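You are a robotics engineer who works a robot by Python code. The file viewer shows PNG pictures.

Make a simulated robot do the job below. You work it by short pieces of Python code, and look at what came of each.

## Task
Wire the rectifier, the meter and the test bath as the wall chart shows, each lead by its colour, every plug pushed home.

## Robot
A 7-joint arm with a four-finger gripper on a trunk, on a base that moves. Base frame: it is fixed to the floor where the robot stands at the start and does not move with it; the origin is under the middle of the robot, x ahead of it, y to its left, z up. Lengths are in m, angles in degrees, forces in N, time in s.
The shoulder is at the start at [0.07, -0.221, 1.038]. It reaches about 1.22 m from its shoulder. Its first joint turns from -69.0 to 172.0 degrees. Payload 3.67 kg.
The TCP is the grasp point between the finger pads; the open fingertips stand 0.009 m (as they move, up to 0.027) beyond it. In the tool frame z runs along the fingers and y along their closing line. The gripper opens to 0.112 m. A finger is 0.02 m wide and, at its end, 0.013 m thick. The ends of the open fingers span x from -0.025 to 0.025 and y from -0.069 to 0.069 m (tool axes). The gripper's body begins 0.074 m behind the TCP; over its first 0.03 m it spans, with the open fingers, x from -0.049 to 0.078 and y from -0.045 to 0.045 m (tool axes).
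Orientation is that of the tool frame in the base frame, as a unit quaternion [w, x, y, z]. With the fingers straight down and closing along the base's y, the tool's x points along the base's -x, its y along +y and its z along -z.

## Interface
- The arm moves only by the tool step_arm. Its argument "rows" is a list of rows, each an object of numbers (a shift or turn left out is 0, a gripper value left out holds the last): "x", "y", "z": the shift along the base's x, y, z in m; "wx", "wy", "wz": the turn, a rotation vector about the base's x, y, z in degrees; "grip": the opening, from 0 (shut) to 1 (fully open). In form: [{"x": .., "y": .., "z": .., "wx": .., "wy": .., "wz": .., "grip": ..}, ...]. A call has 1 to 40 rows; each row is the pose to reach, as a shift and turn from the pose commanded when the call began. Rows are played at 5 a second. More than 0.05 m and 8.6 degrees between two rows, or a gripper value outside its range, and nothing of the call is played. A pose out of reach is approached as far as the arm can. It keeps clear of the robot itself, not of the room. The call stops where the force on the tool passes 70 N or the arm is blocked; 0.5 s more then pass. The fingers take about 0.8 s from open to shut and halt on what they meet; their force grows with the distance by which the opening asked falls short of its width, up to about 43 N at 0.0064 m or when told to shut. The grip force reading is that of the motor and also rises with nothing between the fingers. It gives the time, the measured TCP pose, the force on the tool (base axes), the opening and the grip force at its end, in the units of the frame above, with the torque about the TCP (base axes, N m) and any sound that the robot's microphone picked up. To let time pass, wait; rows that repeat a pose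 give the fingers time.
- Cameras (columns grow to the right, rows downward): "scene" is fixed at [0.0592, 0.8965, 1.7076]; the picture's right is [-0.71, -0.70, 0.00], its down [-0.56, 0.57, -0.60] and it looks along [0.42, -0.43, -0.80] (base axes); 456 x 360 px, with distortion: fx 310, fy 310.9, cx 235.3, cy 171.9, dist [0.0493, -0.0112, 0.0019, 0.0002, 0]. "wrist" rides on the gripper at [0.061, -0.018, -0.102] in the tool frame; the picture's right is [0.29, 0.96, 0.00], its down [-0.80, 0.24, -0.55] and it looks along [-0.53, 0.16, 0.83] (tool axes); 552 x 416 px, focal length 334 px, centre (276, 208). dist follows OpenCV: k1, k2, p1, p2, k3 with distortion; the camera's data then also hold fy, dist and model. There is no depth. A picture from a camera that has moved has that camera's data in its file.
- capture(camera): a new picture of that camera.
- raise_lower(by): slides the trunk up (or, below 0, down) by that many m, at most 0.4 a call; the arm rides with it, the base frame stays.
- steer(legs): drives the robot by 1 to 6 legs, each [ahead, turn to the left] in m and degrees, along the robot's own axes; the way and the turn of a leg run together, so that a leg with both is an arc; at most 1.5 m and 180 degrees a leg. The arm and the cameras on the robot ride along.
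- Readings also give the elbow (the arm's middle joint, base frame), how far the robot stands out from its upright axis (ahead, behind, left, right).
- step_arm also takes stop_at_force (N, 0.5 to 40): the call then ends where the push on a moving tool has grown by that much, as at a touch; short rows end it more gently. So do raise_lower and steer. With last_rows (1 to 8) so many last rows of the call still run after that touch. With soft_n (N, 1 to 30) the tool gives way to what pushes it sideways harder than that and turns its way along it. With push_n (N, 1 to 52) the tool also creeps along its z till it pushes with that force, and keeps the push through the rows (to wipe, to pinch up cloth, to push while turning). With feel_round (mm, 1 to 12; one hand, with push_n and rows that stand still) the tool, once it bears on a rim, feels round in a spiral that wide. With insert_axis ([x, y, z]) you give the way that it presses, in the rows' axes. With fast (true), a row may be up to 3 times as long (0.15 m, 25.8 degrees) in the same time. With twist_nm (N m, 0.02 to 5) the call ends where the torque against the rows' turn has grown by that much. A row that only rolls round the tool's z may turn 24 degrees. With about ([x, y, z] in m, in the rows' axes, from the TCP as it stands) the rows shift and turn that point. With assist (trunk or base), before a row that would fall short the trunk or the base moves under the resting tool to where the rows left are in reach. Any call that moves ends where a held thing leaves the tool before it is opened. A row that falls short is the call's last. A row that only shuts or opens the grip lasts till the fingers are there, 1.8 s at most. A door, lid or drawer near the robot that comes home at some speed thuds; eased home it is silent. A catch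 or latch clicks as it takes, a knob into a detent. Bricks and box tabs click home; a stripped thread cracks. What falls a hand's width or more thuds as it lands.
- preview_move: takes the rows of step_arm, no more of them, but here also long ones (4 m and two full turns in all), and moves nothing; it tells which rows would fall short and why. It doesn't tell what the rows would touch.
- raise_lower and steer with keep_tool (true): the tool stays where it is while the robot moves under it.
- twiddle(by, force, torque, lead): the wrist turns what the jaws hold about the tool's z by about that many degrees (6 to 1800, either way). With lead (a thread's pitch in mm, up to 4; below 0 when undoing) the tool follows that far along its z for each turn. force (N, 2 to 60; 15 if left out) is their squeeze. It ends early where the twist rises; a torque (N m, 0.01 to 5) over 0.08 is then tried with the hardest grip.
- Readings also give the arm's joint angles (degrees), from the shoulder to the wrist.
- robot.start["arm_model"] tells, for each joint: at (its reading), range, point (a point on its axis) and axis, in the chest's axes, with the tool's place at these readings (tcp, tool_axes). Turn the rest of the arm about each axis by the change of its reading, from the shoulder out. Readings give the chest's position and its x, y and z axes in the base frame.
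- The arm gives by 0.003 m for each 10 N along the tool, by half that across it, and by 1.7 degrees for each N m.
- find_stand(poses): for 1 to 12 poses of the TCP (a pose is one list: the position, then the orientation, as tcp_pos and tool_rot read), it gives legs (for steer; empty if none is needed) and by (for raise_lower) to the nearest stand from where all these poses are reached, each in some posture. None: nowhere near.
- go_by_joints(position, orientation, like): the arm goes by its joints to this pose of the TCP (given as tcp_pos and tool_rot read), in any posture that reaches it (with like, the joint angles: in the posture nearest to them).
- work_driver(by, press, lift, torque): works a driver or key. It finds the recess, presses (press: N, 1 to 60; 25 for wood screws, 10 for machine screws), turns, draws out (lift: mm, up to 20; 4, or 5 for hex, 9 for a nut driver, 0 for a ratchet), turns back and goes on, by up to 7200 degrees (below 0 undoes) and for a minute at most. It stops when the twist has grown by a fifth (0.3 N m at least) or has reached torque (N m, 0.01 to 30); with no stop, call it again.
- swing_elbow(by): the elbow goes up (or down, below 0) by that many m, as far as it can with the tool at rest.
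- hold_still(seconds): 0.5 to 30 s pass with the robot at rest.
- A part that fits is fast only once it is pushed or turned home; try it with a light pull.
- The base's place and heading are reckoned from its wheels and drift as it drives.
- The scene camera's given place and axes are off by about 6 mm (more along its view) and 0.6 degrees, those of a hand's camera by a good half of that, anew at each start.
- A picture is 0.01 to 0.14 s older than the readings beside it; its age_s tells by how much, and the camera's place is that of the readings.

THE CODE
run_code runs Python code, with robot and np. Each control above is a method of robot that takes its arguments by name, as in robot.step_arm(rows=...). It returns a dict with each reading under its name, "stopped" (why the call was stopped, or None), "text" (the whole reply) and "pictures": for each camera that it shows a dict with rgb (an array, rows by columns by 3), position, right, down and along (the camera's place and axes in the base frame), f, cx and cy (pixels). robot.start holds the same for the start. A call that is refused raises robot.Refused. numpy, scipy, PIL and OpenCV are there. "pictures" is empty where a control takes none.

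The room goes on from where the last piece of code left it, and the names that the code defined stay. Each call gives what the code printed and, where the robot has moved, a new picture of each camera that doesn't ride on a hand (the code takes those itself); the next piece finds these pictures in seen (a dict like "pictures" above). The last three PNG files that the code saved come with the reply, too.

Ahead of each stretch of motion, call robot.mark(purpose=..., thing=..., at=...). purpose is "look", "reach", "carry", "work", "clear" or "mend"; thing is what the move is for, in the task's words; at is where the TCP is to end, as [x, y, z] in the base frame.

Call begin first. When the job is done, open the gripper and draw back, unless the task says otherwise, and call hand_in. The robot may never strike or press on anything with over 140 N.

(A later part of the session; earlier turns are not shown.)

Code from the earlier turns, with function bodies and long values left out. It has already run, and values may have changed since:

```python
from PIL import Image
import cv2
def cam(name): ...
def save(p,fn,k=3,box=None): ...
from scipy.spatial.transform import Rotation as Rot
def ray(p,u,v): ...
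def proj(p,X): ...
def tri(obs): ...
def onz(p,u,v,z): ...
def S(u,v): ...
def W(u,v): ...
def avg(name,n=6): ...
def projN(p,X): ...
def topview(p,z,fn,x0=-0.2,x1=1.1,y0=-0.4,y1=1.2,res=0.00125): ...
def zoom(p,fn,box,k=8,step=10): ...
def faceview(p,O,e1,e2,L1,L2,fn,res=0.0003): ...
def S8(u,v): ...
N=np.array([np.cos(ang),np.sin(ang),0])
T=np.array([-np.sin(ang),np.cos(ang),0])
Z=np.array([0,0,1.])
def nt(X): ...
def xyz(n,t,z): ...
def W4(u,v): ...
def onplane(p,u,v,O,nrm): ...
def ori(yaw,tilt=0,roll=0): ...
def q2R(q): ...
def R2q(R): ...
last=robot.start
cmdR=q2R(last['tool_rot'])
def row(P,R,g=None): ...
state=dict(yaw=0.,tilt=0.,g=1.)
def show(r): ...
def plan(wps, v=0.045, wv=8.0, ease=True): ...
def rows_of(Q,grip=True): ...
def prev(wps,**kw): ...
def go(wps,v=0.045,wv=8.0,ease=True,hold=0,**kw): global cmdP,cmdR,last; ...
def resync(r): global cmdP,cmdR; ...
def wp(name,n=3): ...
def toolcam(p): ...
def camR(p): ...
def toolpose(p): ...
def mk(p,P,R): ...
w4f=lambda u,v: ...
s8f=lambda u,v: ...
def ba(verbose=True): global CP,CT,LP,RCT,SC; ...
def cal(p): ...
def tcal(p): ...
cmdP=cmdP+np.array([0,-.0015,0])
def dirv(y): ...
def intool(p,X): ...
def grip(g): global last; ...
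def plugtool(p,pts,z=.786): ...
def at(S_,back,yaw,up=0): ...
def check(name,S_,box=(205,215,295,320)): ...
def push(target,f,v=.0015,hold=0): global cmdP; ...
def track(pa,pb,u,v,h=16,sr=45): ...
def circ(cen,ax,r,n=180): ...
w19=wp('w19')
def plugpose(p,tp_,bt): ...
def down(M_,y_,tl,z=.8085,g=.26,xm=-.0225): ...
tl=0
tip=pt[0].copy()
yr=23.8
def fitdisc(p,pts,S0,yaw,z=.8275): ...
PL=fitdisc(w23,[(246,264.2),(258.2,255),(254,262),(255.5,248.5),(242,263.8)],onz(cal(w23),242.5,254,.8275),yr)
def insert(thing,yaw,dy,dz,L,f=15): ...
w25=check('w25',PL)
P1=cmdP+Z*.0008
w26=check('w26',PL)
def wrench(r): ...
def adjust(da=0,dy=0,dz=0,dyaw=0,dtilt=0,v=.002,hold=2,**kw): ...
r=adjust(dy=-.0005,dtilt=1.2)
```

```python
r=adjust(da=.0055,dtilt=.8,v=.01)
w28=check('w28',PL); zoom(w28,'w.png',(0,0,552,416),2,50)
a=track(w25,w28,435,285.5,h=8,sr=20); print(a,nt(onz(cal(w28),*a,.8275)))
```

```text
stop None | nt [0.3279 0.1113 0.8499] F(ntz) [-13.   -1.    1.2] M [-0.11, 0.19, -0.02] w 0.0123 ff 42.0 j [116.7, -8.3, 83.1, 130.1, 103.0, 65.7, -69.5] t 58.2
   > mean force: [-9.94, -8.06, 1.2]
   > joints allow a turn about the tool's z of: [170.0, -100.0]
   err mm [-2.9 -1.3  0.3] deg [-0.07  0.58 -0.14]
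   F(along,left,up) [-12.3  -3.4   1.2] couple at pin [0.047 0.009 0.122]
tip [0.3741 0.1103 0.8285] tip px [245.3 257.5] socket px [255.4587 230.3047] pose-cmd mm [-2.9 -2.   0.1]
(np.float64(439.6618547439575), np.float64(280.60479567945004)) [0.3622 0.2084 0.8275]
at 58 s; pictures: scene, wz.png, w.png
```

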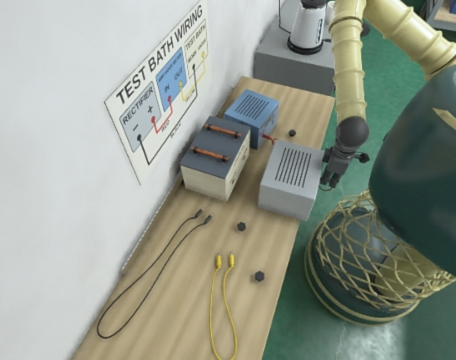

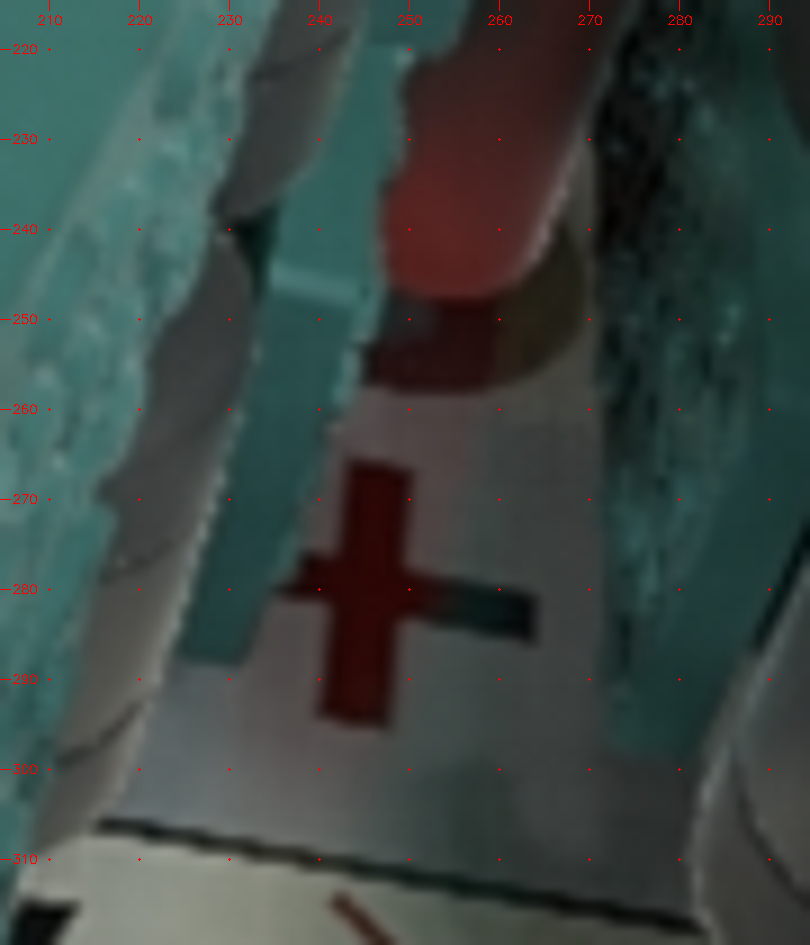

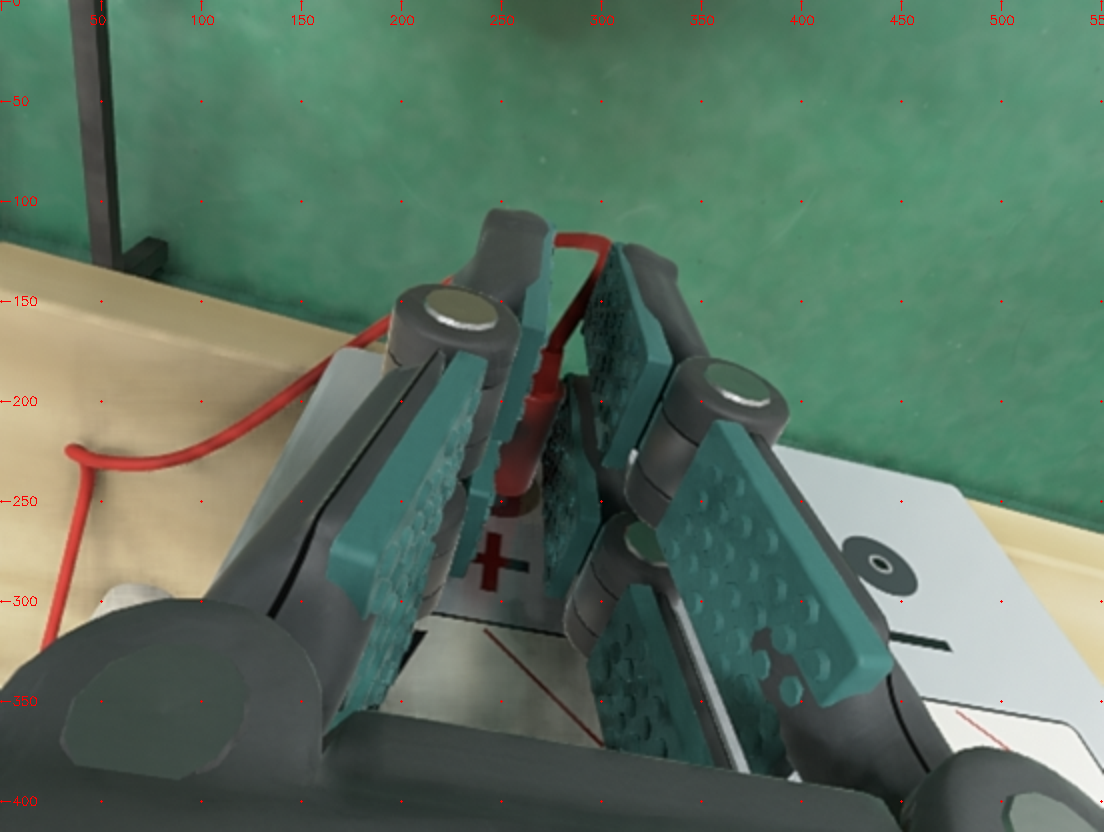

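```python
r=adjust(da=-.003,dz=-.002,dyaw=.9,dy=-.0002,v=.004)
w29=check('w29',PL)
```

```text
stop None | nt [0.3269 0.1112 0.8494] F(ntz) [-4.3 -3.1  4.4] M [0.02, -0.16, -0.07] w 0.0123 ff 42.3 j [117.1, -8.6, 83.0, 130.5, 102.3, 65.9, -69.5] t 58.9
   > mean force: [-3.67, -4.33, 4.71]
   > joints allow a turn about the tool's z of: [170.0, -100.0]
   err mm [-1.4  0.1  1.8] deg [ 0.02 -0.46 -0.11]
   F(along,left,up) [-5.1 -2.4  4.7] couple at pin [ 0.002 -0.066  0.031]
tip [0.3735 0.1103 0.8289] tip px [245.3 257.5] socket px [255.5643 231.2288] pose-cmd mm [-1.1 -0.9  1.8]
at 59 s; pictures: scene, wz.png
```

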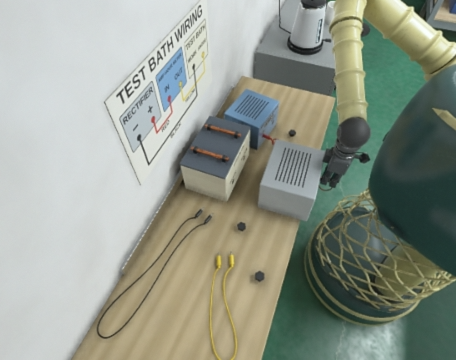

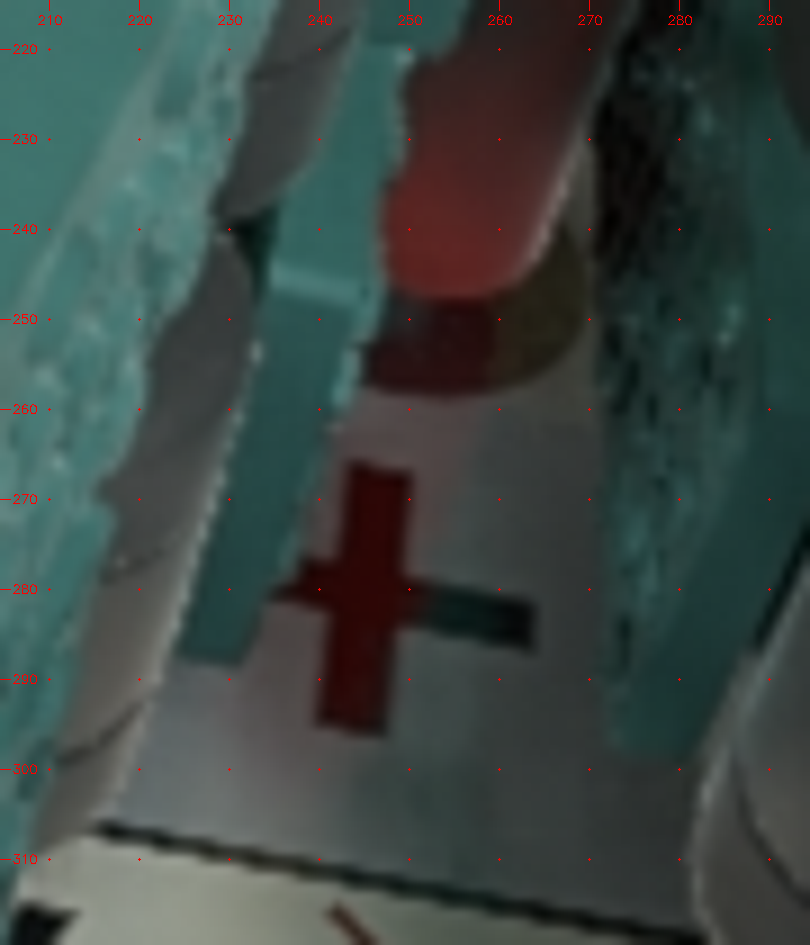

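```python
r=adjust(da=.011,dz=-.0006,dy=-.0004,v=.03)
w30=check('w30',PL); zoom(w30,'w.png',(0,0,552,416),2,50)
a=track(w28,w30,440,280.7,h=8,sr=20); print(a,nt(onz(cal(w30),*a,.8275)))
```

```text
stop None | nt [0.3366 0.1102 0.8491] F(ntz) [-8.8 -2.9  4.8] M [-0.02, -0.07, 0.01] w 0.0123 ff 42.8 j [116.6, -8.1, 82.6, 129.6, 102.5, 66.1, -71.2] t 59.6
   > mean force: [-9.12, -6.77, 4.72]
   > joints allow a turn about the tool's z of: [180.0, -100.0]
   > heard: snap
   err mm [-2.3 -1.   2.1] deg [-0.04 -0.24  0.14]
   F(along,left,up) [-11.1  -2.3   4.7] couple at pin [ 0.002 -0.092  0.109]
tip [0.3829 0.1098 0.8286] tip px [245.3 257.5] socket px [262.7009 216.2258] pose-cmd mm [-2.3 -2.   2.2]
(np.float64(445.18312452733517), np.float64(277.4576061040163)) [0.3655 0.2083 0.8275]
at 60 s; pictures: scene, wz.png, w.png
```

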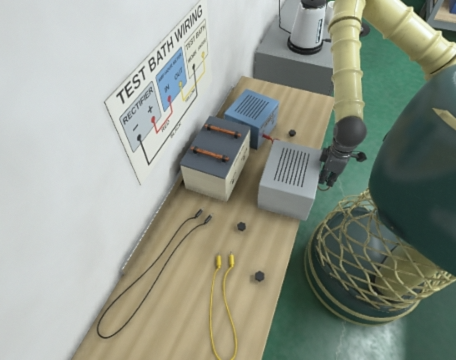

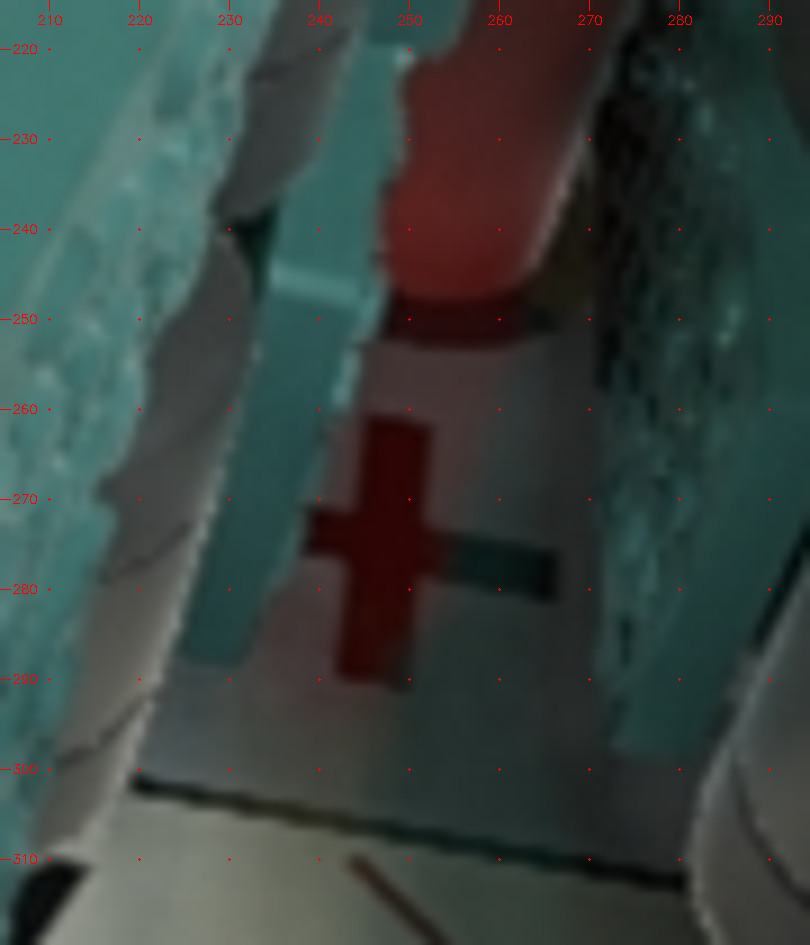

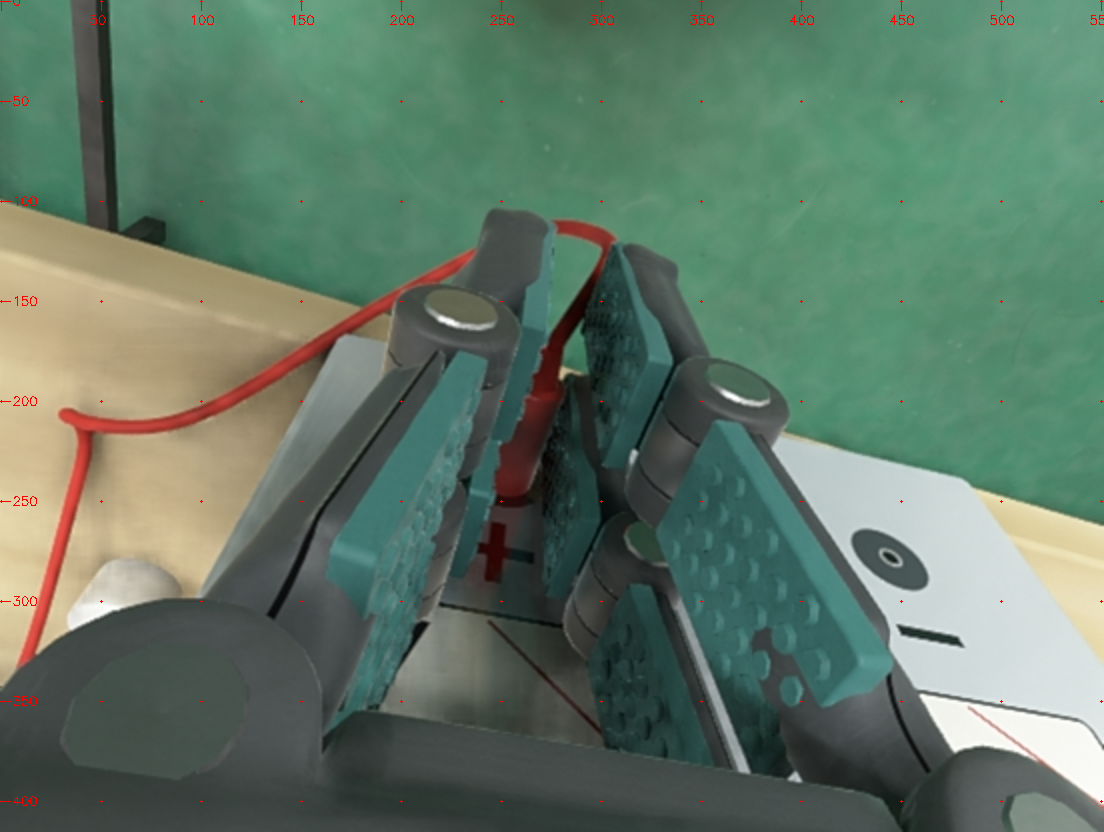

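```python
r=adjust(da=-.0038,dz=.0008,dy=-.0004,v=.002)
w31=check('w31',PL)
```

```text
stop None | nt [0.3365 0.1104 0.8489] F(ntz) [-0.5 -2.9  2.3] M [0.0, -0.16, -0.05] w 0.0123 ff 43.2 j [116.8, -8.2, 82.6, 129.7, 102.3, 66.0, -70.8] t 60.5
   > mean force: [1.01, -3.3, 2.73]
   > joints allow a turn about the tool's z of: [180.0, -100.0]
   err mm [0.8 1.  1.1] deg [-0.12 -0.37  0.01]
   F(along,left,up) [-0.5 -3.4  2.7] couple at pin [ 0.005 -0.041  0.092]
tip [0.383  0.11   0.8277] tip px [245.3 257.5] socket px [261.9706 216.9954] pose-cmd mm [0.9 0.4 0.5]
at 61 s; pictures: scene, wz.png
```

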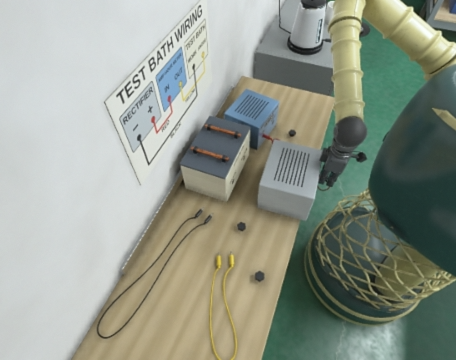

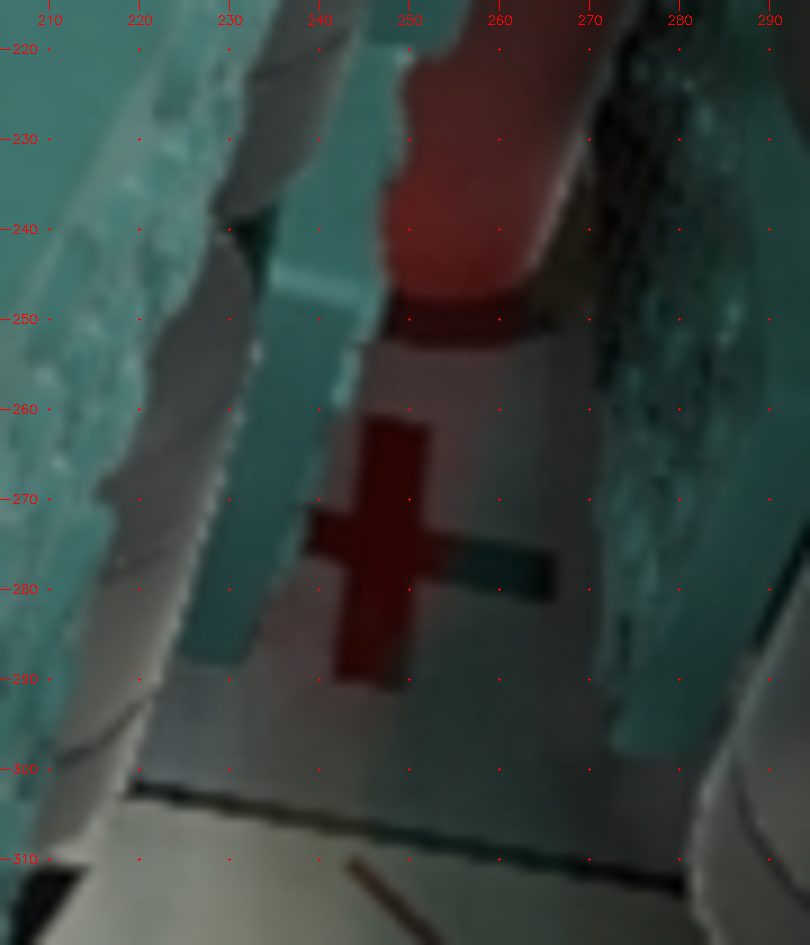

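```python
r=adjust(da=-.001,dy=-.0004,v=.002)
w31=check('w31',PL)
for nme,pts in dict(y1=[(399,193.7),(431,178.7)],y2=[(407.3,211.7),(415.5,208)],b1=[(332,251.5),(360,254.3)],b2=[(326.5,268),(354,270.3)]).items():
    P=[onz(CP['w0'],u,v,0.786) for u,v in pts]; d=P[0]-P[1]; print(nme,[nt(p) for p in P],np.degrees(np.arctan2(d[1],d[0])))
def benchview(p,z,fn,n0=.25,n1=.9,t0=-.25,t1=.9,res=.001):
    ns=np.arange(n1,n0,-res); ts=np.arange(t1,t0,-res); TT,NN=np.meshgrid(ts,ns); P=NN[...,None]*N+TT[...,None]*T+z*Z
    u,v=projN(p,P); im=cv2.remap(p['rgb'],u.astype(np.float32),v.astype(np.float32),cv2.INTER_CUBIC)
    for x in np.arange(np.ceil(n0*10)/10,n1,0.1):
        r=int((n1-x)/res); cv2.line(im,(0,r),(im.shape[1],r),(255,255,255),1); cv2.putText(im,'%.1f'%x,(2,r-2),0,0.5,(255,0,0),1)
    for y in np.arange(np.ceil(t0*10)/10,t1,0.1):
        c=int((t1-y)/res); cv2.line(im,(c,0),(c,im.shape[0]),(255,255,255),1); cv2.putText(im,'%.1f'%y,(c+2,14),0,0.5,(255,0,0),1)
    Image.fromarray(im).save(fn)
def sc(): p=dict(SC); p['rgb']=avg('scene',3)['rgb']; return p
benchview(sc(),.783,'top.png')
```

```text
stop None | nt [0.3365 0.1104 0.8488] F(ntz) [ 2.  -2.5  3.1] M [-0.02, -0.18, -0.04] w 0.0123 ff 42.9 j [116.9, -8.3, 82.6, 129.8, 102.2, 66.0, -70.6] t 61.2
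   > mean force: [3.64, -1.05, 2.33]
   > joints allow a turn about the tool's z of: [180.0, -100.0]
   err mm [1.5 1.8 1. ] deg [ 0.04 -0.57 -0.11]
   F(along,left,up) [ 2.9 -2.5  2.3] couple at pin [-0.041  0.002  0.063]
tip [0.3829 0.1098 0.8283] tip px [245.3 257.5] socket px [262.4348 216.6009] pose-cmd mm [1.6 0.9 1. ]
y1 [array([0.5582, 0.4426, 0.786 ]), array([0.5378, 0.4874, 0.786 ])] -41.56837100239694
y2 [array([0.5933, 0.4581, 0.786 ]), array([0.5878, 0.4702, 0.786 ])] -41.43680648622425
b1 [array([0.6609, 0.3381, 0.786 ]), array([0.6732, 0.3856, 0.786 ])] -80.56609026432588
b2 [array([0.6981, 0.3273, 0.786 ]), array([0.7098, 0.3755, 0.786 ])] -79.61793776392118
at 61 s; pictures: scene, wz.png, top.png
```

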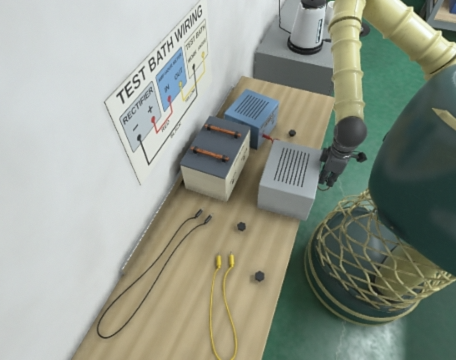

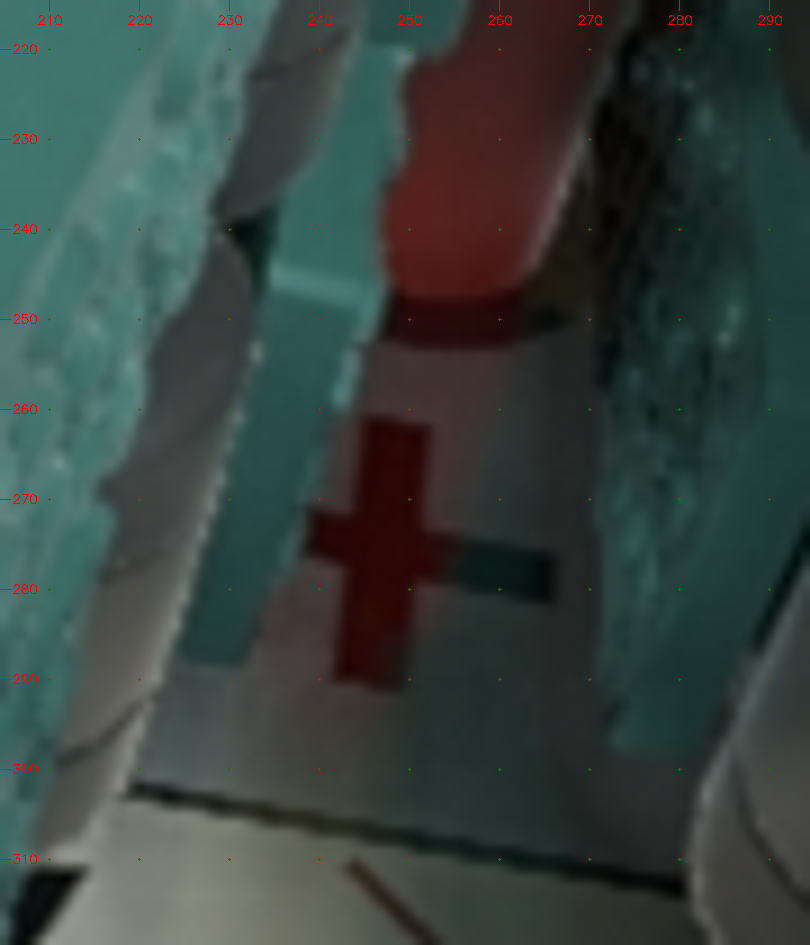

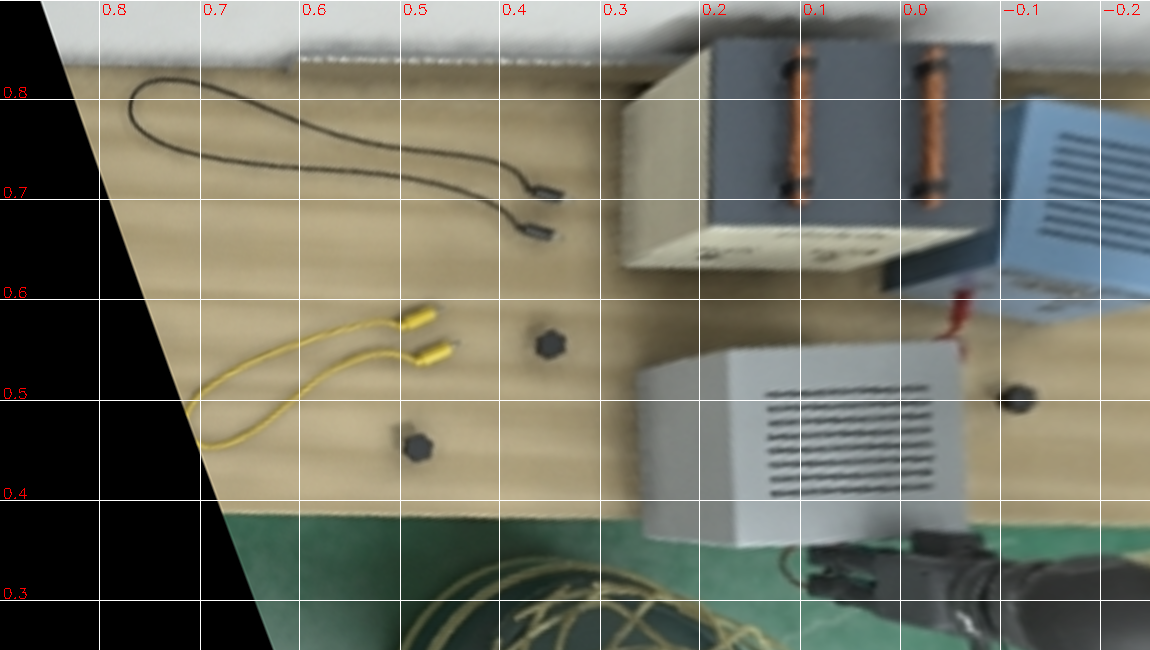

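```python
robot.mark(purpose='clear',thing='red lead plug in rectifier +',at=list(map(float,xyz(.40,.13,1.0))))
grip(.26)
r=go([(cmdP-dirv(yr)*.008+Z*.03,state['yaw'],2,None),(xyz(.32,.11,.99),20,0,None),(xyz(.47,.13,1.01),-20,0,None)],v=.04)
w32=wp('w32'); zoom(w32,'w.png',(0,0,552,416),2,50)
poses=dict(y2=(xyz(.574,.50,.808),ori(-42)),y1=(xyz(.538,.487,.808),ori(-42)),y1b=(xyz(.538,.487,.808),ori(-110)),y1h=(xyz(.58,.40,1.1),ori(-42)),y2h=(xyz(.574,.50,.98),ori(-42)),blk=(xyz(.71,.375,.808),ori(-80)),
 mid=(xyz(.48,.42,.95),ori(-40)),mid2=(xyz(.33,.33,.92),ori(10)),
 work=(xyz(.6,.22,.85),ori(24)),rectL=(xyz(.305,.208,.85),ori(26)),rectC=(xyz(.33,.17,.85),ori(26)),out=(xyz(.52,-.09,.85),ori(13)))
for th in (24,28,32,36):
    Q=Rot.from_euler('z',-th,degrees=True); print(th)
    for k,(p,R) in poses.items():
        t=robot.preview_move(rows=[row(Q.apply(p+[0,0,.05]),Q*R),row(Q.apply(p),Q*R)])['text']
        if 'every' not in t: print('   ',k,t[:260])
```

```text
stop None | nt [0.3366 0.1103 0.8488] F(ntz) [ 0.3  0.3 -0.2] M [-0.04, 0.02, -0.05] w 0.0284 ff 0.0 j [116.8, -8.2, 82.6, 129.8, 102.1, 66.0, -70.6] t 62.2
   > mean force: [0.18, -0.28, 0.05]
   > joints allow a turn about the tool's z of: [180.0, -100.0]
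stop None | nt [0.4719 0.131  1.01  ] F(ntz) [ 0.5  0.7 -0.5] M [-0.03, -0.01, -0.02] w 0.0284 ff 0.0 j [125.2, -4.4, 87.7, 108.5, 122.8, 75.1, -52.5] t 64.7
   > joints allow a turn about the tool's z of: [250.0, -130.0]
   err mm [1.3 1.7 0. ] deg [0.15 0.21 0.3 ]
24
    y2 would fall short: row 1, 2 (row 1: the arm would meet the robot's body; short by 0.011 m and 2.0 degrees; no clear posture reaches the last pose from here; it does with the tool turned by [14.0, 6.0, 0.0] degrees about the base axes; with assist the robot look
    y2h would fall short: row 1, 2 (row 1: the arm would meet the robot's body; short by 0.033 m and 6.0 degrees; no clear posture reaches the last pose from here; it does with the tool turned by [14.0, 6.0, 0.0] degrees about the base axes; with assist the robot look
28
32
36
at 65 s; pictures: scene, w.png
```

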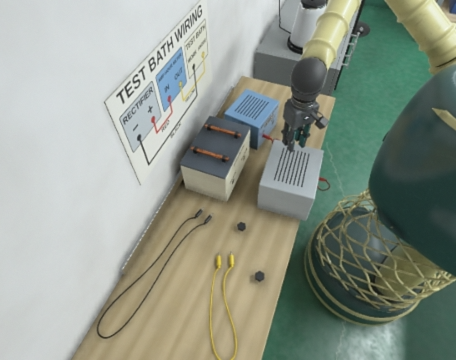

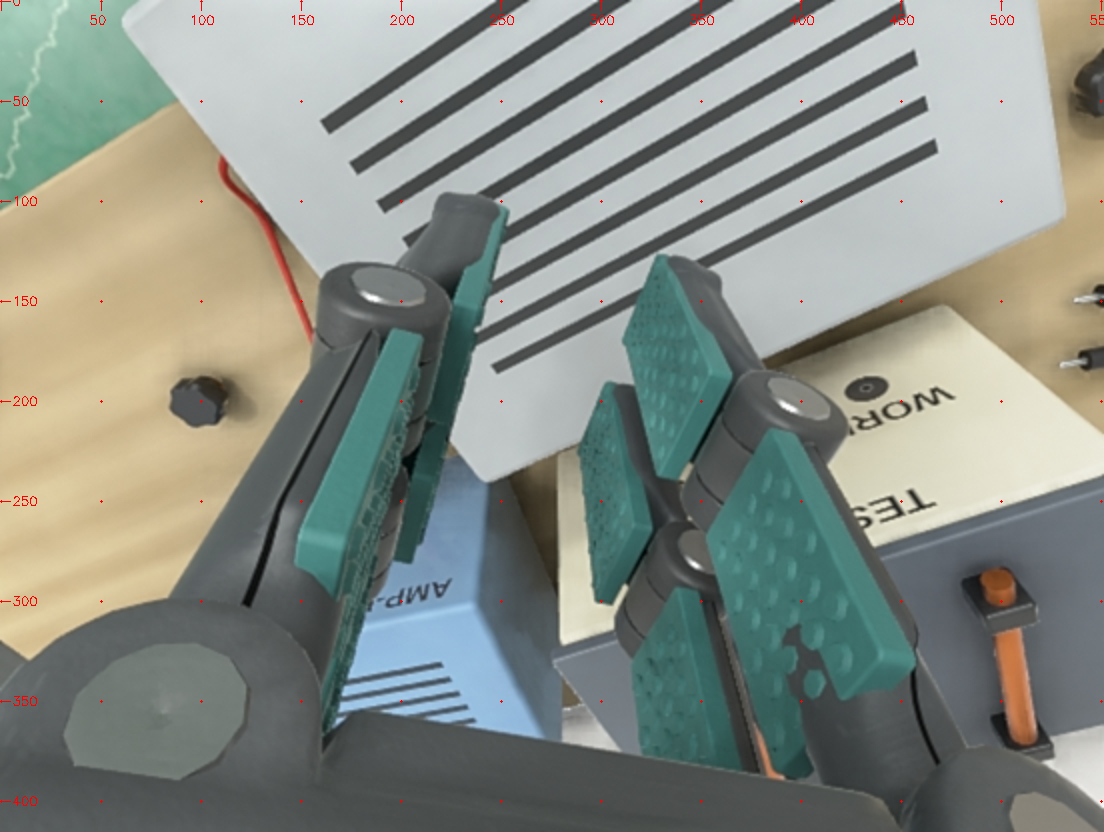

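```python
c=cal(w32); print('rect top corners',[nt(onz(c,u,v,.919)) for u,v in [(242,241),(532,108),(61,15)]],'WORK',nt(onz(c,433.5,193,.8275)))
robot.mark(purpose='reach',thing='yellow lead, first plug',at=list(map(float,xyz(.574,.50,.81))))
h0=last['robot x, y, heading']
last=robot.steer(legs=[[0,32]]); show(last); h1=last['robot x, y, heading']; print(h0,h1)
w33=wp('w33'); P,R=toolpose(w33); cmdP=P.copy(); a=-R.apply([1,0,0]); print(np.degrees(np.arctan2(a[1],a[0])))
state['yaw']=-20+h1[2]-h0[2]; cmdR=ori(state['yaw'],0); print((R*cmdR.inv()).as_rotvec(degrees=True))
wps=[(xyz(.572,.498,.98),-40,0,None),(xyz(.572,.499,.865),-41.5,0,None)]
prev(wps); zoom(w33,'w.png',(0,0,552,416),2,50)
```

```text
rect top corners [array([0.5397, 0.07  , 0.919 ]), array([0.5304, 0.2645, 0.919 ]), array([0.377 , 0.0619, 0.919 ])] WORK [0.6332 0.223  0.8275]
stop None | nt [0.3317 0.3599 1.0105] F(ntz) [0.2 0.6 0.2] M [-0.02, 0.03, -0.01] w 0.0284 ff 0.2 j [125.2, -4.3, 87.7, 108.6, 122.7, 75.0, -52.5] t 66.7
[-0.0012, 0.0023, 0.0] [0.0043, 0.0003, 31.7]
12.281077539614417
[-0.0407  0.1419  0.5811]
10 every row is in reach
at 67 s; pictures: scene, w.png
```

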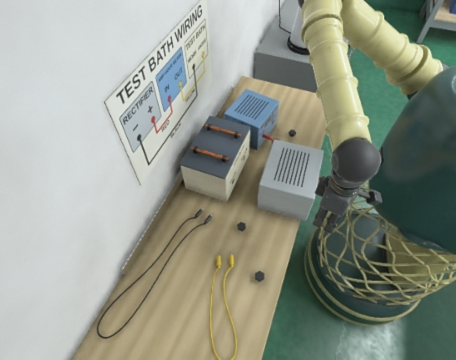

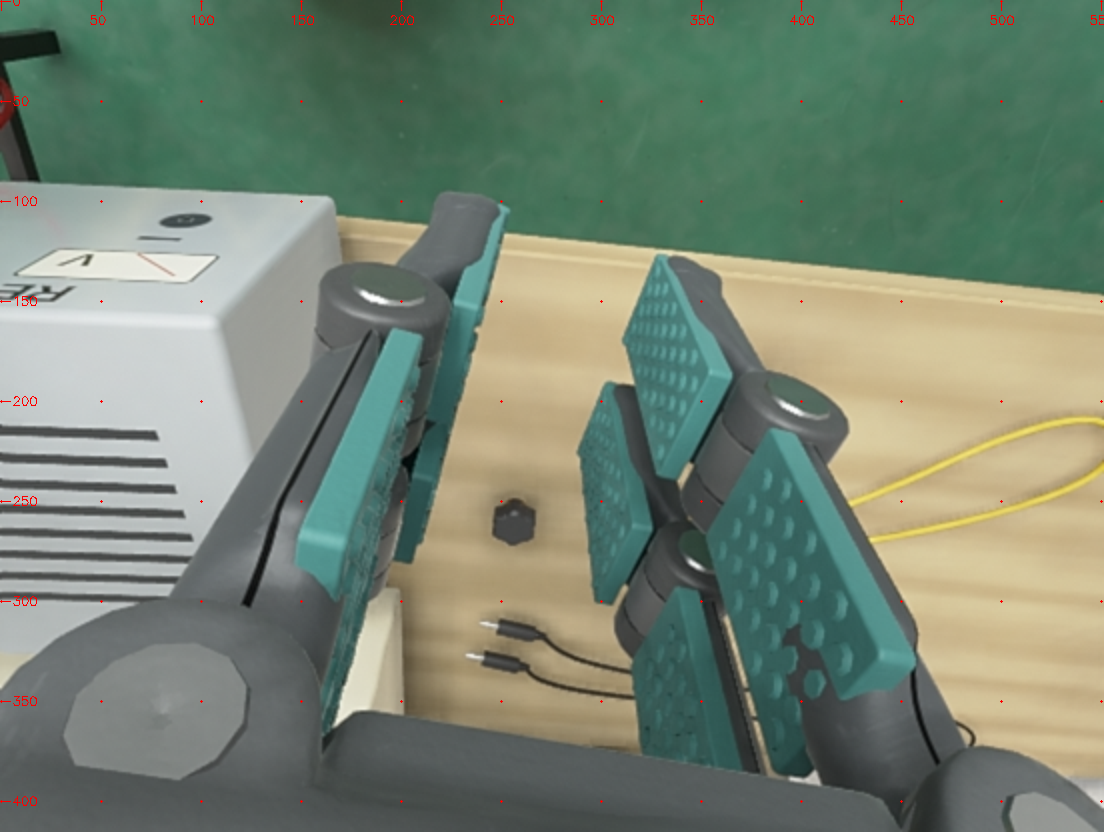

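```python
c=cal(w33); print('drift check: b1 tip',nt(onz(c,239,310.5,.786)),'b2 tip',nt(onz(c,232,327.5,.786)),'k1',nt(onz(c,256.5,262,.80)),'minus',nt(onz(c,92.5,109.3,.8275)))
c=cal(w32); print('before: ',nt(onz(c,536,150,.786)),nt(onz(c,529.5,182,.786)))
state['yaw']=12.1; cmdR=ori(12.1,0)
r=go(wps)
w34=wp('w34'); zoom(w34,'w.png',(0,0,552,416),2,50); zoom(w34,'wz.png',(220,80,340,220),7,10)
```

```text
drift check: b1 tip [0.6606 0.3374 0.786 ] b2 tip [0.7001 0.328  0.786 ] k1 [0.5515 0.357  0.8   ] minus [0.3667 0.2095 0.8275]
before:  [0.6615 0.3387 0.786 ] [0.6994 0.3297 0.786 ]
stop None | nt [0.5713 0.499  0.8638] F(ntz) [ 0.1  0.3 -0.3] M [0.01, -0.01, 0.0] w 0.0284 ff 0.0 j [114.1, -17.8, 67.0, 72.0, 123.1, 70.9, -27.5] t 69.0
   > joints allow a turn about the tool's z of: [50.0, -150.0]
   err mm [-0.6 -0.3 -1.2] deg [-0.07  0.15  0.03]
at 69 s; pictures: scene, w.png, wz.png
```

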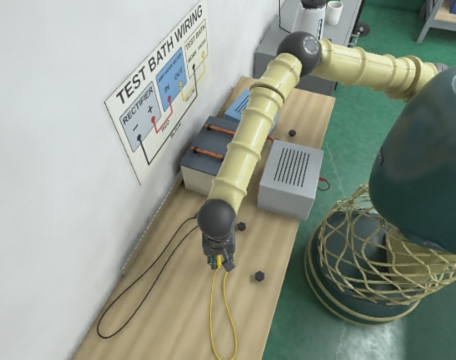

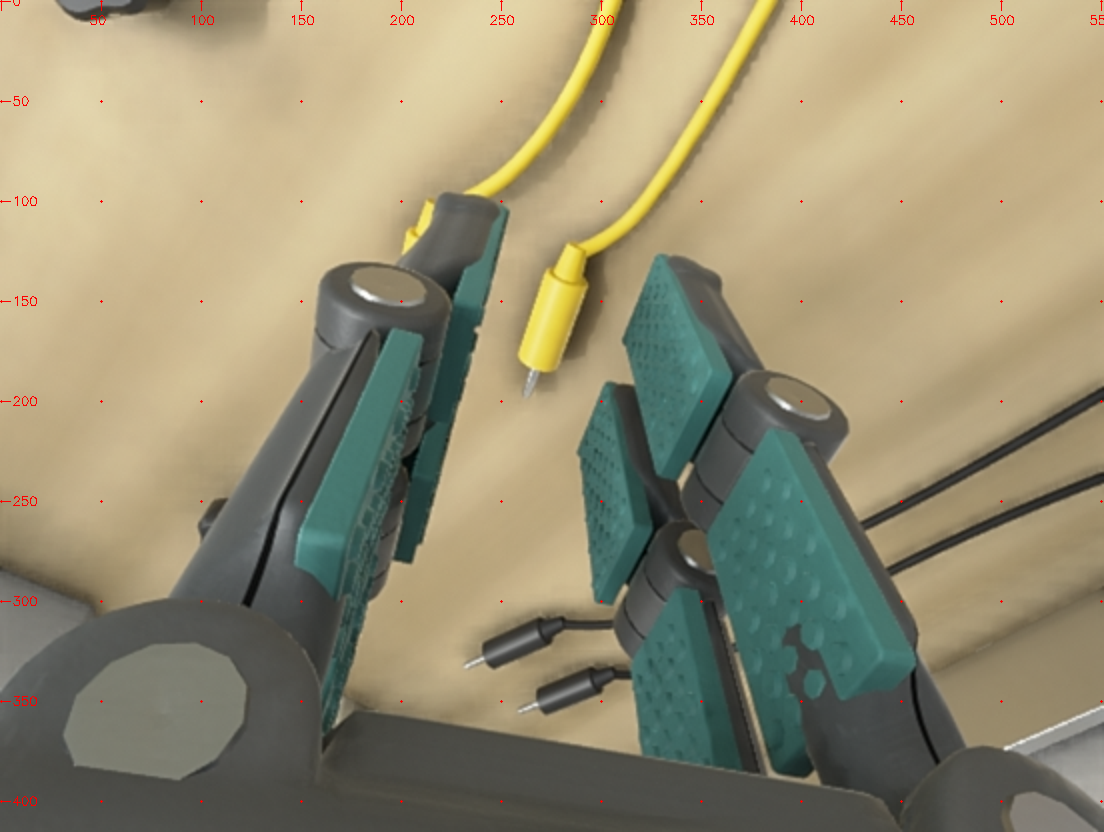

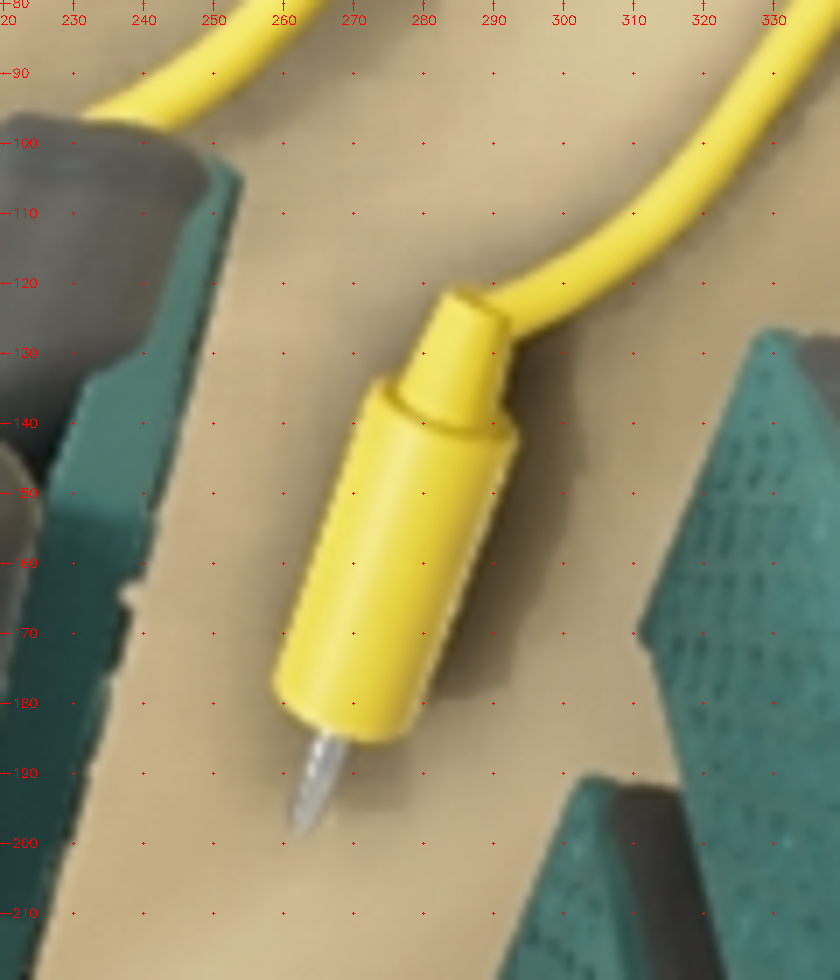

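```python
M_,y_=plugpose(w34,(262.3,198),(287.7,123))
def cordrel(p,pts,M_,y_):
    c=cal(p); O=M_-dirv(y_)*.0235
    for u,v in pts:
        d=onz(c,u,v,.783)-O; print('  back %.1f left %.1f'%(-d@dirv(y_)*1e3,d@dirv(y_+90)*1e3))
cordrel(w34,[(300,120),(315,108.5),(326,95),(336,80),(355,47),(240,95),(262,78),(214,100)],M_,y_)
c=cal(w34); print(np.linalg.norm(onz(c,273,134,.786)-onz(c,293.5,141.5,.786)))
c=cal(w19); print(np.linalg.norm(onz(c,239,172,.786)-onz(c,258.8,174,.786)))
```

```text
tip [0.5949 0.4603 0.786 ] boot [0.5744 0.5057 0.786 ] len 0.0498 yaw -41.8 pose-cmd [-1.2 -0.7 -0.9]
  back 4.0 left 6.3
  back 12.3 left 11.8
  back 20.6 left 14.8
  back 29.1 left 16.9
  back 46.1 left 19.7
  back 7.3 left -28.2
  back 18.9 left -19.5
  back 0.7 left -40.6
0.012190813139181744
0.01175966220287478
at 69 s; pictures: none, as the robot has not moved
```

```python
def dens(P,n=12): return np.vstack([np.linspace(P[i],P[i+1],n) for i in range(len(P)-1)])
def bestgrasp(p,M_,y_,cords,plugs=(),xm=-.0235):
    c=cal(p); pts=[];rad=[]
    for cd in cords:
        D=dens([onz(c,u,v,.783) for u,v in cd]); pts.append(D); rad+=[.002]*len(D)
    for m,y in [(M_,y_)]+list(plugs):
        D=dens([m-dirv(y)*.0135,m+dirv(y)*.009]); pts.append(D); rad+=[.0063]*len(D)
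        D=dens([m-dirv(y)*.024,m-dirv(y)*.016],4); pts.append(D); rad+=[.0035]*len(D)
    pts=np.vstack(pts); rad=np.array(rad); out=[]
    for dy in range(-24,25,3):
        best=None
        for lat in np.arange(-.005,.0051,.0005):
            for wd in np.arange(.02,.0401,.002):
                y=y_+dy; piv=M_-dirv(y_)*.006; G=piv+dirv(y)*(xm+.006)+dirv(y+90)*lat
                d=pts-G; a=np.abs(d@dirv(y)); b=np.abs(d@dirv(y+90))
                qa=np.abs(a-.015)-.01; qb=np.abs(b-wd/2-.0065)-.0065
                sd=np.hypot(np.maximum(qa,0),np.maximum(qb,0))+np.minimum(np.maximum(qa,qb),0)-rad
                s_=sd.min()-.1*abs(lat)-.01*wd
                if best is None or s_>best[0]: best=(s_,sd.min(),dy,lat,wd,G)
        out.append(best); print('dyaw %d clear %.1f lat %.1f w %.0f'%(dy,best[1]*1e3,best[3]*1e3,best[4]*1e3))
    return {b[2]:b for b in out}
B=bestgrasp(w34,M_,y_,[[(290,125),(300,120),(315,108.5),(326,95),(336,80),(355,47)],[(222,103),(240,95),(262,78),(282,52),(297,25)]],[(M_-dirv(y_+90)*.04,y_)])
```

```text
dyaw -24 clear 3.8 lat 0.5 w 28
dyaw -21 clear 3.3 lat 0.5 w 26
dyaw -18 clear 2.4 lat 1.0 w 24
dyaw -15 clear 1.5 lat -0.0 w 20
dyaw -12 clear 0.6 lat 1.5 w 20
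dyaw -9 clear 0.0 lat 2.5 w 20
dyaw -6 clear -0.7 lat 3.5 w 20
dyaw -3 clear -1.5 lat 4.5 w 20
dyaw 0 clear -2.7 lat 5.0 w 20
dyaw 3 clear -4.5 lat 5.0 w 20
dyaw 6 clear -5.5 lat 5.0 w 22
dyaw 9 clear -6.4 lat -2.0 w 40
dyaw 12 clear -7.3 lat -0.5 w 40
dyaw 15 clear -7.2 lat -5.0 w 36
dyaw 18 clear -7.3 lat 5.0 w 20
dyaw 21 clear -7.6 lat -2.0 w 40
dyaw 24 clear -7.8 lat -0.5 w 40
at 69 s; pictures: none, as the robot has not moved
```

```python
def down2(G,y,tl,z,g):
    G=G-ori(y,tl).apply([0,0,.022]); G[2]=0
    r=go([(G+Z*(z+.03),y,tl,g),(G+Z*(z+.008),y,tl,g)],v=.03)
    return push(G+Z*z,3,v=.002)
tl=1; y_=y_-18
r=down2(B[-18][5]+[.0007,.0004,0],y_,tl,.8088,.215)
w35=wp('w35'); zoom(w35,'w.png',(180,60,400,300),4,20); print(toolpose(w35)[0])
```

```text
stop None | nt [0.5827 0.5055 0.8166] F(ntz) [-0.2  0.3  0.1] M [-0.03, 0.02, 0.01] w 0.0262 ff 0.2 j [112.1, -20.5, 62.6, 69.2, 124.0, 68.2, -11.0] t 70.5
   > joints allow a turn about the tool's z of: [10.0, -160.0]
   err mm [ 1.  -0.6 -0.2] deg [ 0.26 -0.08  0.28]
stop None | nt [0.5816 0.5066 0.8092] F(ntz) [-0.2 -0.5 -0.1] M [0.03, -0.07, 0.01] w 0.0256 ff 0.0 j [111.1, -20.3, 63.1, 69.4, 122.7, 68.4, -10.5] t 72.0
   > joints allow a turn about the tool's z of: [20.0, -160.0]
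   err mm [-0.4 -0.   0.4] deg [ 0.26 -0.08  0.28]
[0.3249 0.6989 0.8089]
at 72 s; pictures: scene, w.png
```

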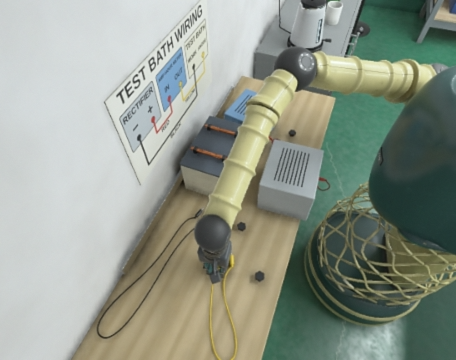

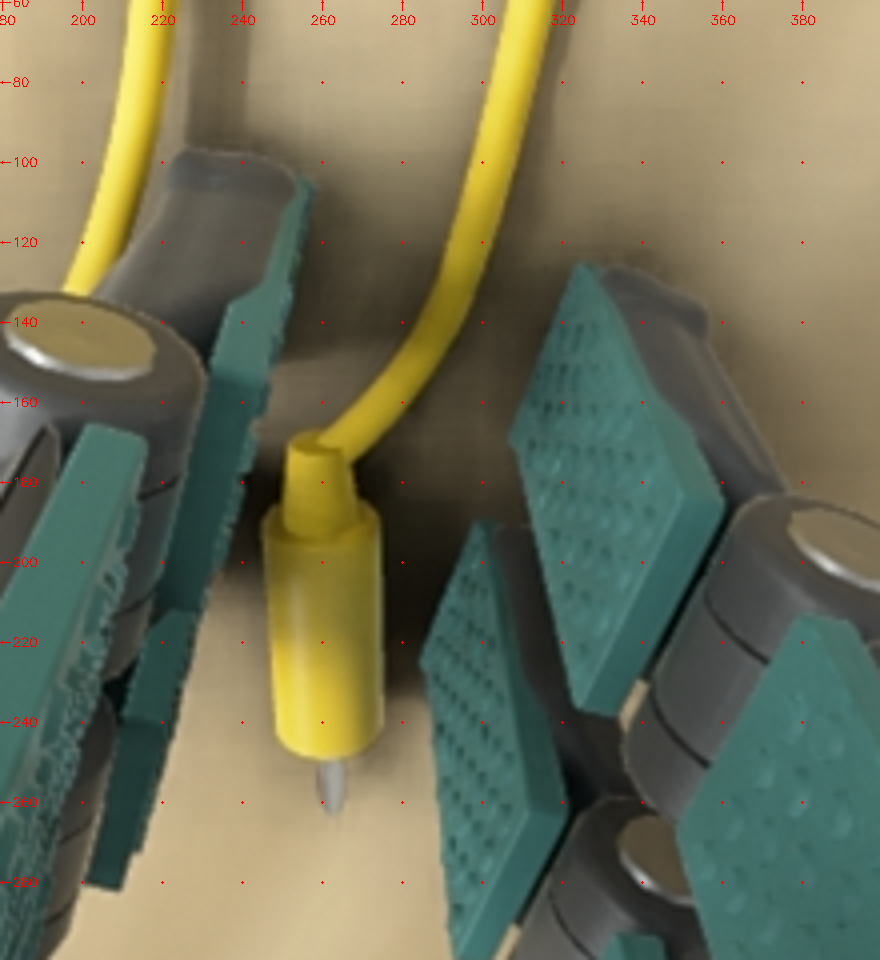

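```python
r=go([(cmdP-Z*.0006,y_,tl,0)],hold=3,ease=False)
w36=wp('w36'); zoom(w36,'wz.png',(215,150,315,290),7,10); print(toolpose(w36)[0])
```

```text
stop None | nt [0.5819 0.5067 0.8087] F(ntz) [ 0.8  0.2 -0.1] M [-0.02, 0.02, -0.02] w 0.0127 ff 43.0 j [111.1, -20.3, 63.0, 69.3, 122.7, 68.3, -10.5] t 73.1
   > mean force: [0.49, -0.06, -0.45]
   > joints allow a turn about the tool's z of: [20.0, -160.0]
   err mm [-0.2  0.2  0.5] deg [ 0.26 -0.08  0.28]
[0.3251 0.6991 0.8084]
at 73 s; pictures: scene, wz.png
```

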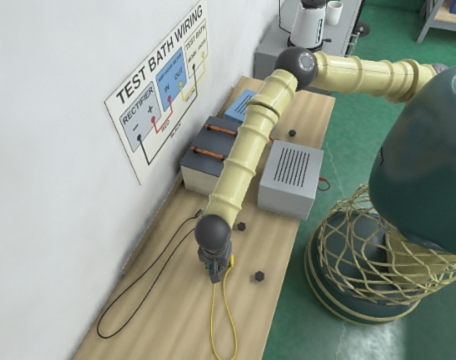

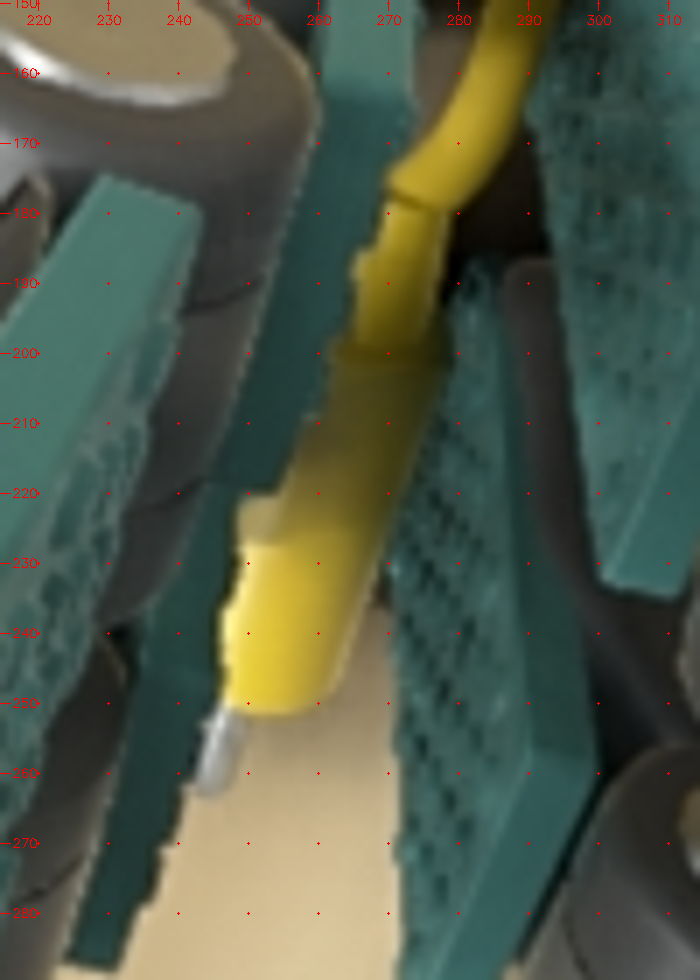

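```python
pt=plugtool(w36,[(244.3,262.7),(274,178)]); print(pt); tip=pt[0].copy()
AN=xyz(.6325,.111,.8275); yb=23.3
robot.mark(purpose='carry',thing='yellow lead plug to bath ANODE',at=list(map(float,at(AN,.005,yb))))
wps=[(cmdP+Z*.05+N*.005,y_,tl,None),(xyz(.64,.41,.91),-62,tl,None),(xyz(.598,.32,.94),-64,tl,None),(xyz(.598,.26,.94),-64,tl,None),(xyz(.598,.15,.94),-55,tl,None),(xyz(.578,.111,.94),-10,tl,None),(at(AN,.010,yb,.08),yb,tl,None)]
for q in plan(wps,v=.035): print(nt(q[:3]),round(q[3]),nt(q[:3]+ori(q[3],q[4]).apply(tip)))
prev(wps)
```

```text
[array([-0.0499,  0.0003,  0.0231]), array([-0.0008,  0.0006,  0.0224])]
[0.5842 0.5052 0.8237] -60 [0.5899 0.4553 0.8015]
[0.5923 0.4946 0.8519] -60 [0.5978 0.4446 0.8297]
[0.6055 0.4727 0.875 ] -61 [0.6105 0.4227 0.8528]
[0.6197 0.4454 0.8908] -61 [0.6242 0.3954 0.8686]
[0.6278 0.4152 0.9053] -62 [0.6317 0.3651 0.8831]
[0.6256 0.3834 0.9185] -63 [0.6289 0.3333 0.8963]
[0.6136 0.3528 0.9289] -63 [0.6163 0.3026 0.9067]
[0.6025 0.321  0.9368] -64 [0.6047 0.2708 0.9146]
[0.598 0.287 0.94 ] -64 [0.6    0.2368 0.9178]
[0.598  0.2524 0.94  ] -63 [0.6011 0.2022 0.9178]
[0.598  0.2178 0.94  ] -61 [0.6031 0.1678 0.9178]
[0.5975 0.1832 0.94  ] -57 [0.6059 0.1336 0.9178]
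[0.595  0.1552 0.94  ] -49 [0.6099 0.1072 0.9178]
[0.5918 0.1403 0.94  ] -41 [0.6131 0.0948 0.9178]
[0.5883 0.1312 0.94  ] -33 [0.6157 0.0891 0.9178]
[0.585  0.125  0.9398] -25 [0.618  0.0871 0.9176]
[0.5822 0.1203 0.939 ] -17 [0.62   0.0872 0.9168]
[0.5797 0.1168 0.9378] -10 [0.6217 0.0893 0.9156]
[0.5775 0.1143 0.9363] -2 [0.623  0.0928 0.9141]
[0.5756 0.1126 0.9345] 6 [0.6236 0.0976 0.9123]
[0.5739 0.1117 0.9324] 14 [0.6235 0.1034 0.9102]
[0.5728 0.1115 0.9306] 20 [0.623  0.1085 0.9084]
[0.5723 0.1114 0.9297] 23 [0.6225 0.1111 0.9075]
21 every row is in reach
at 73 s; pictures: scene
```

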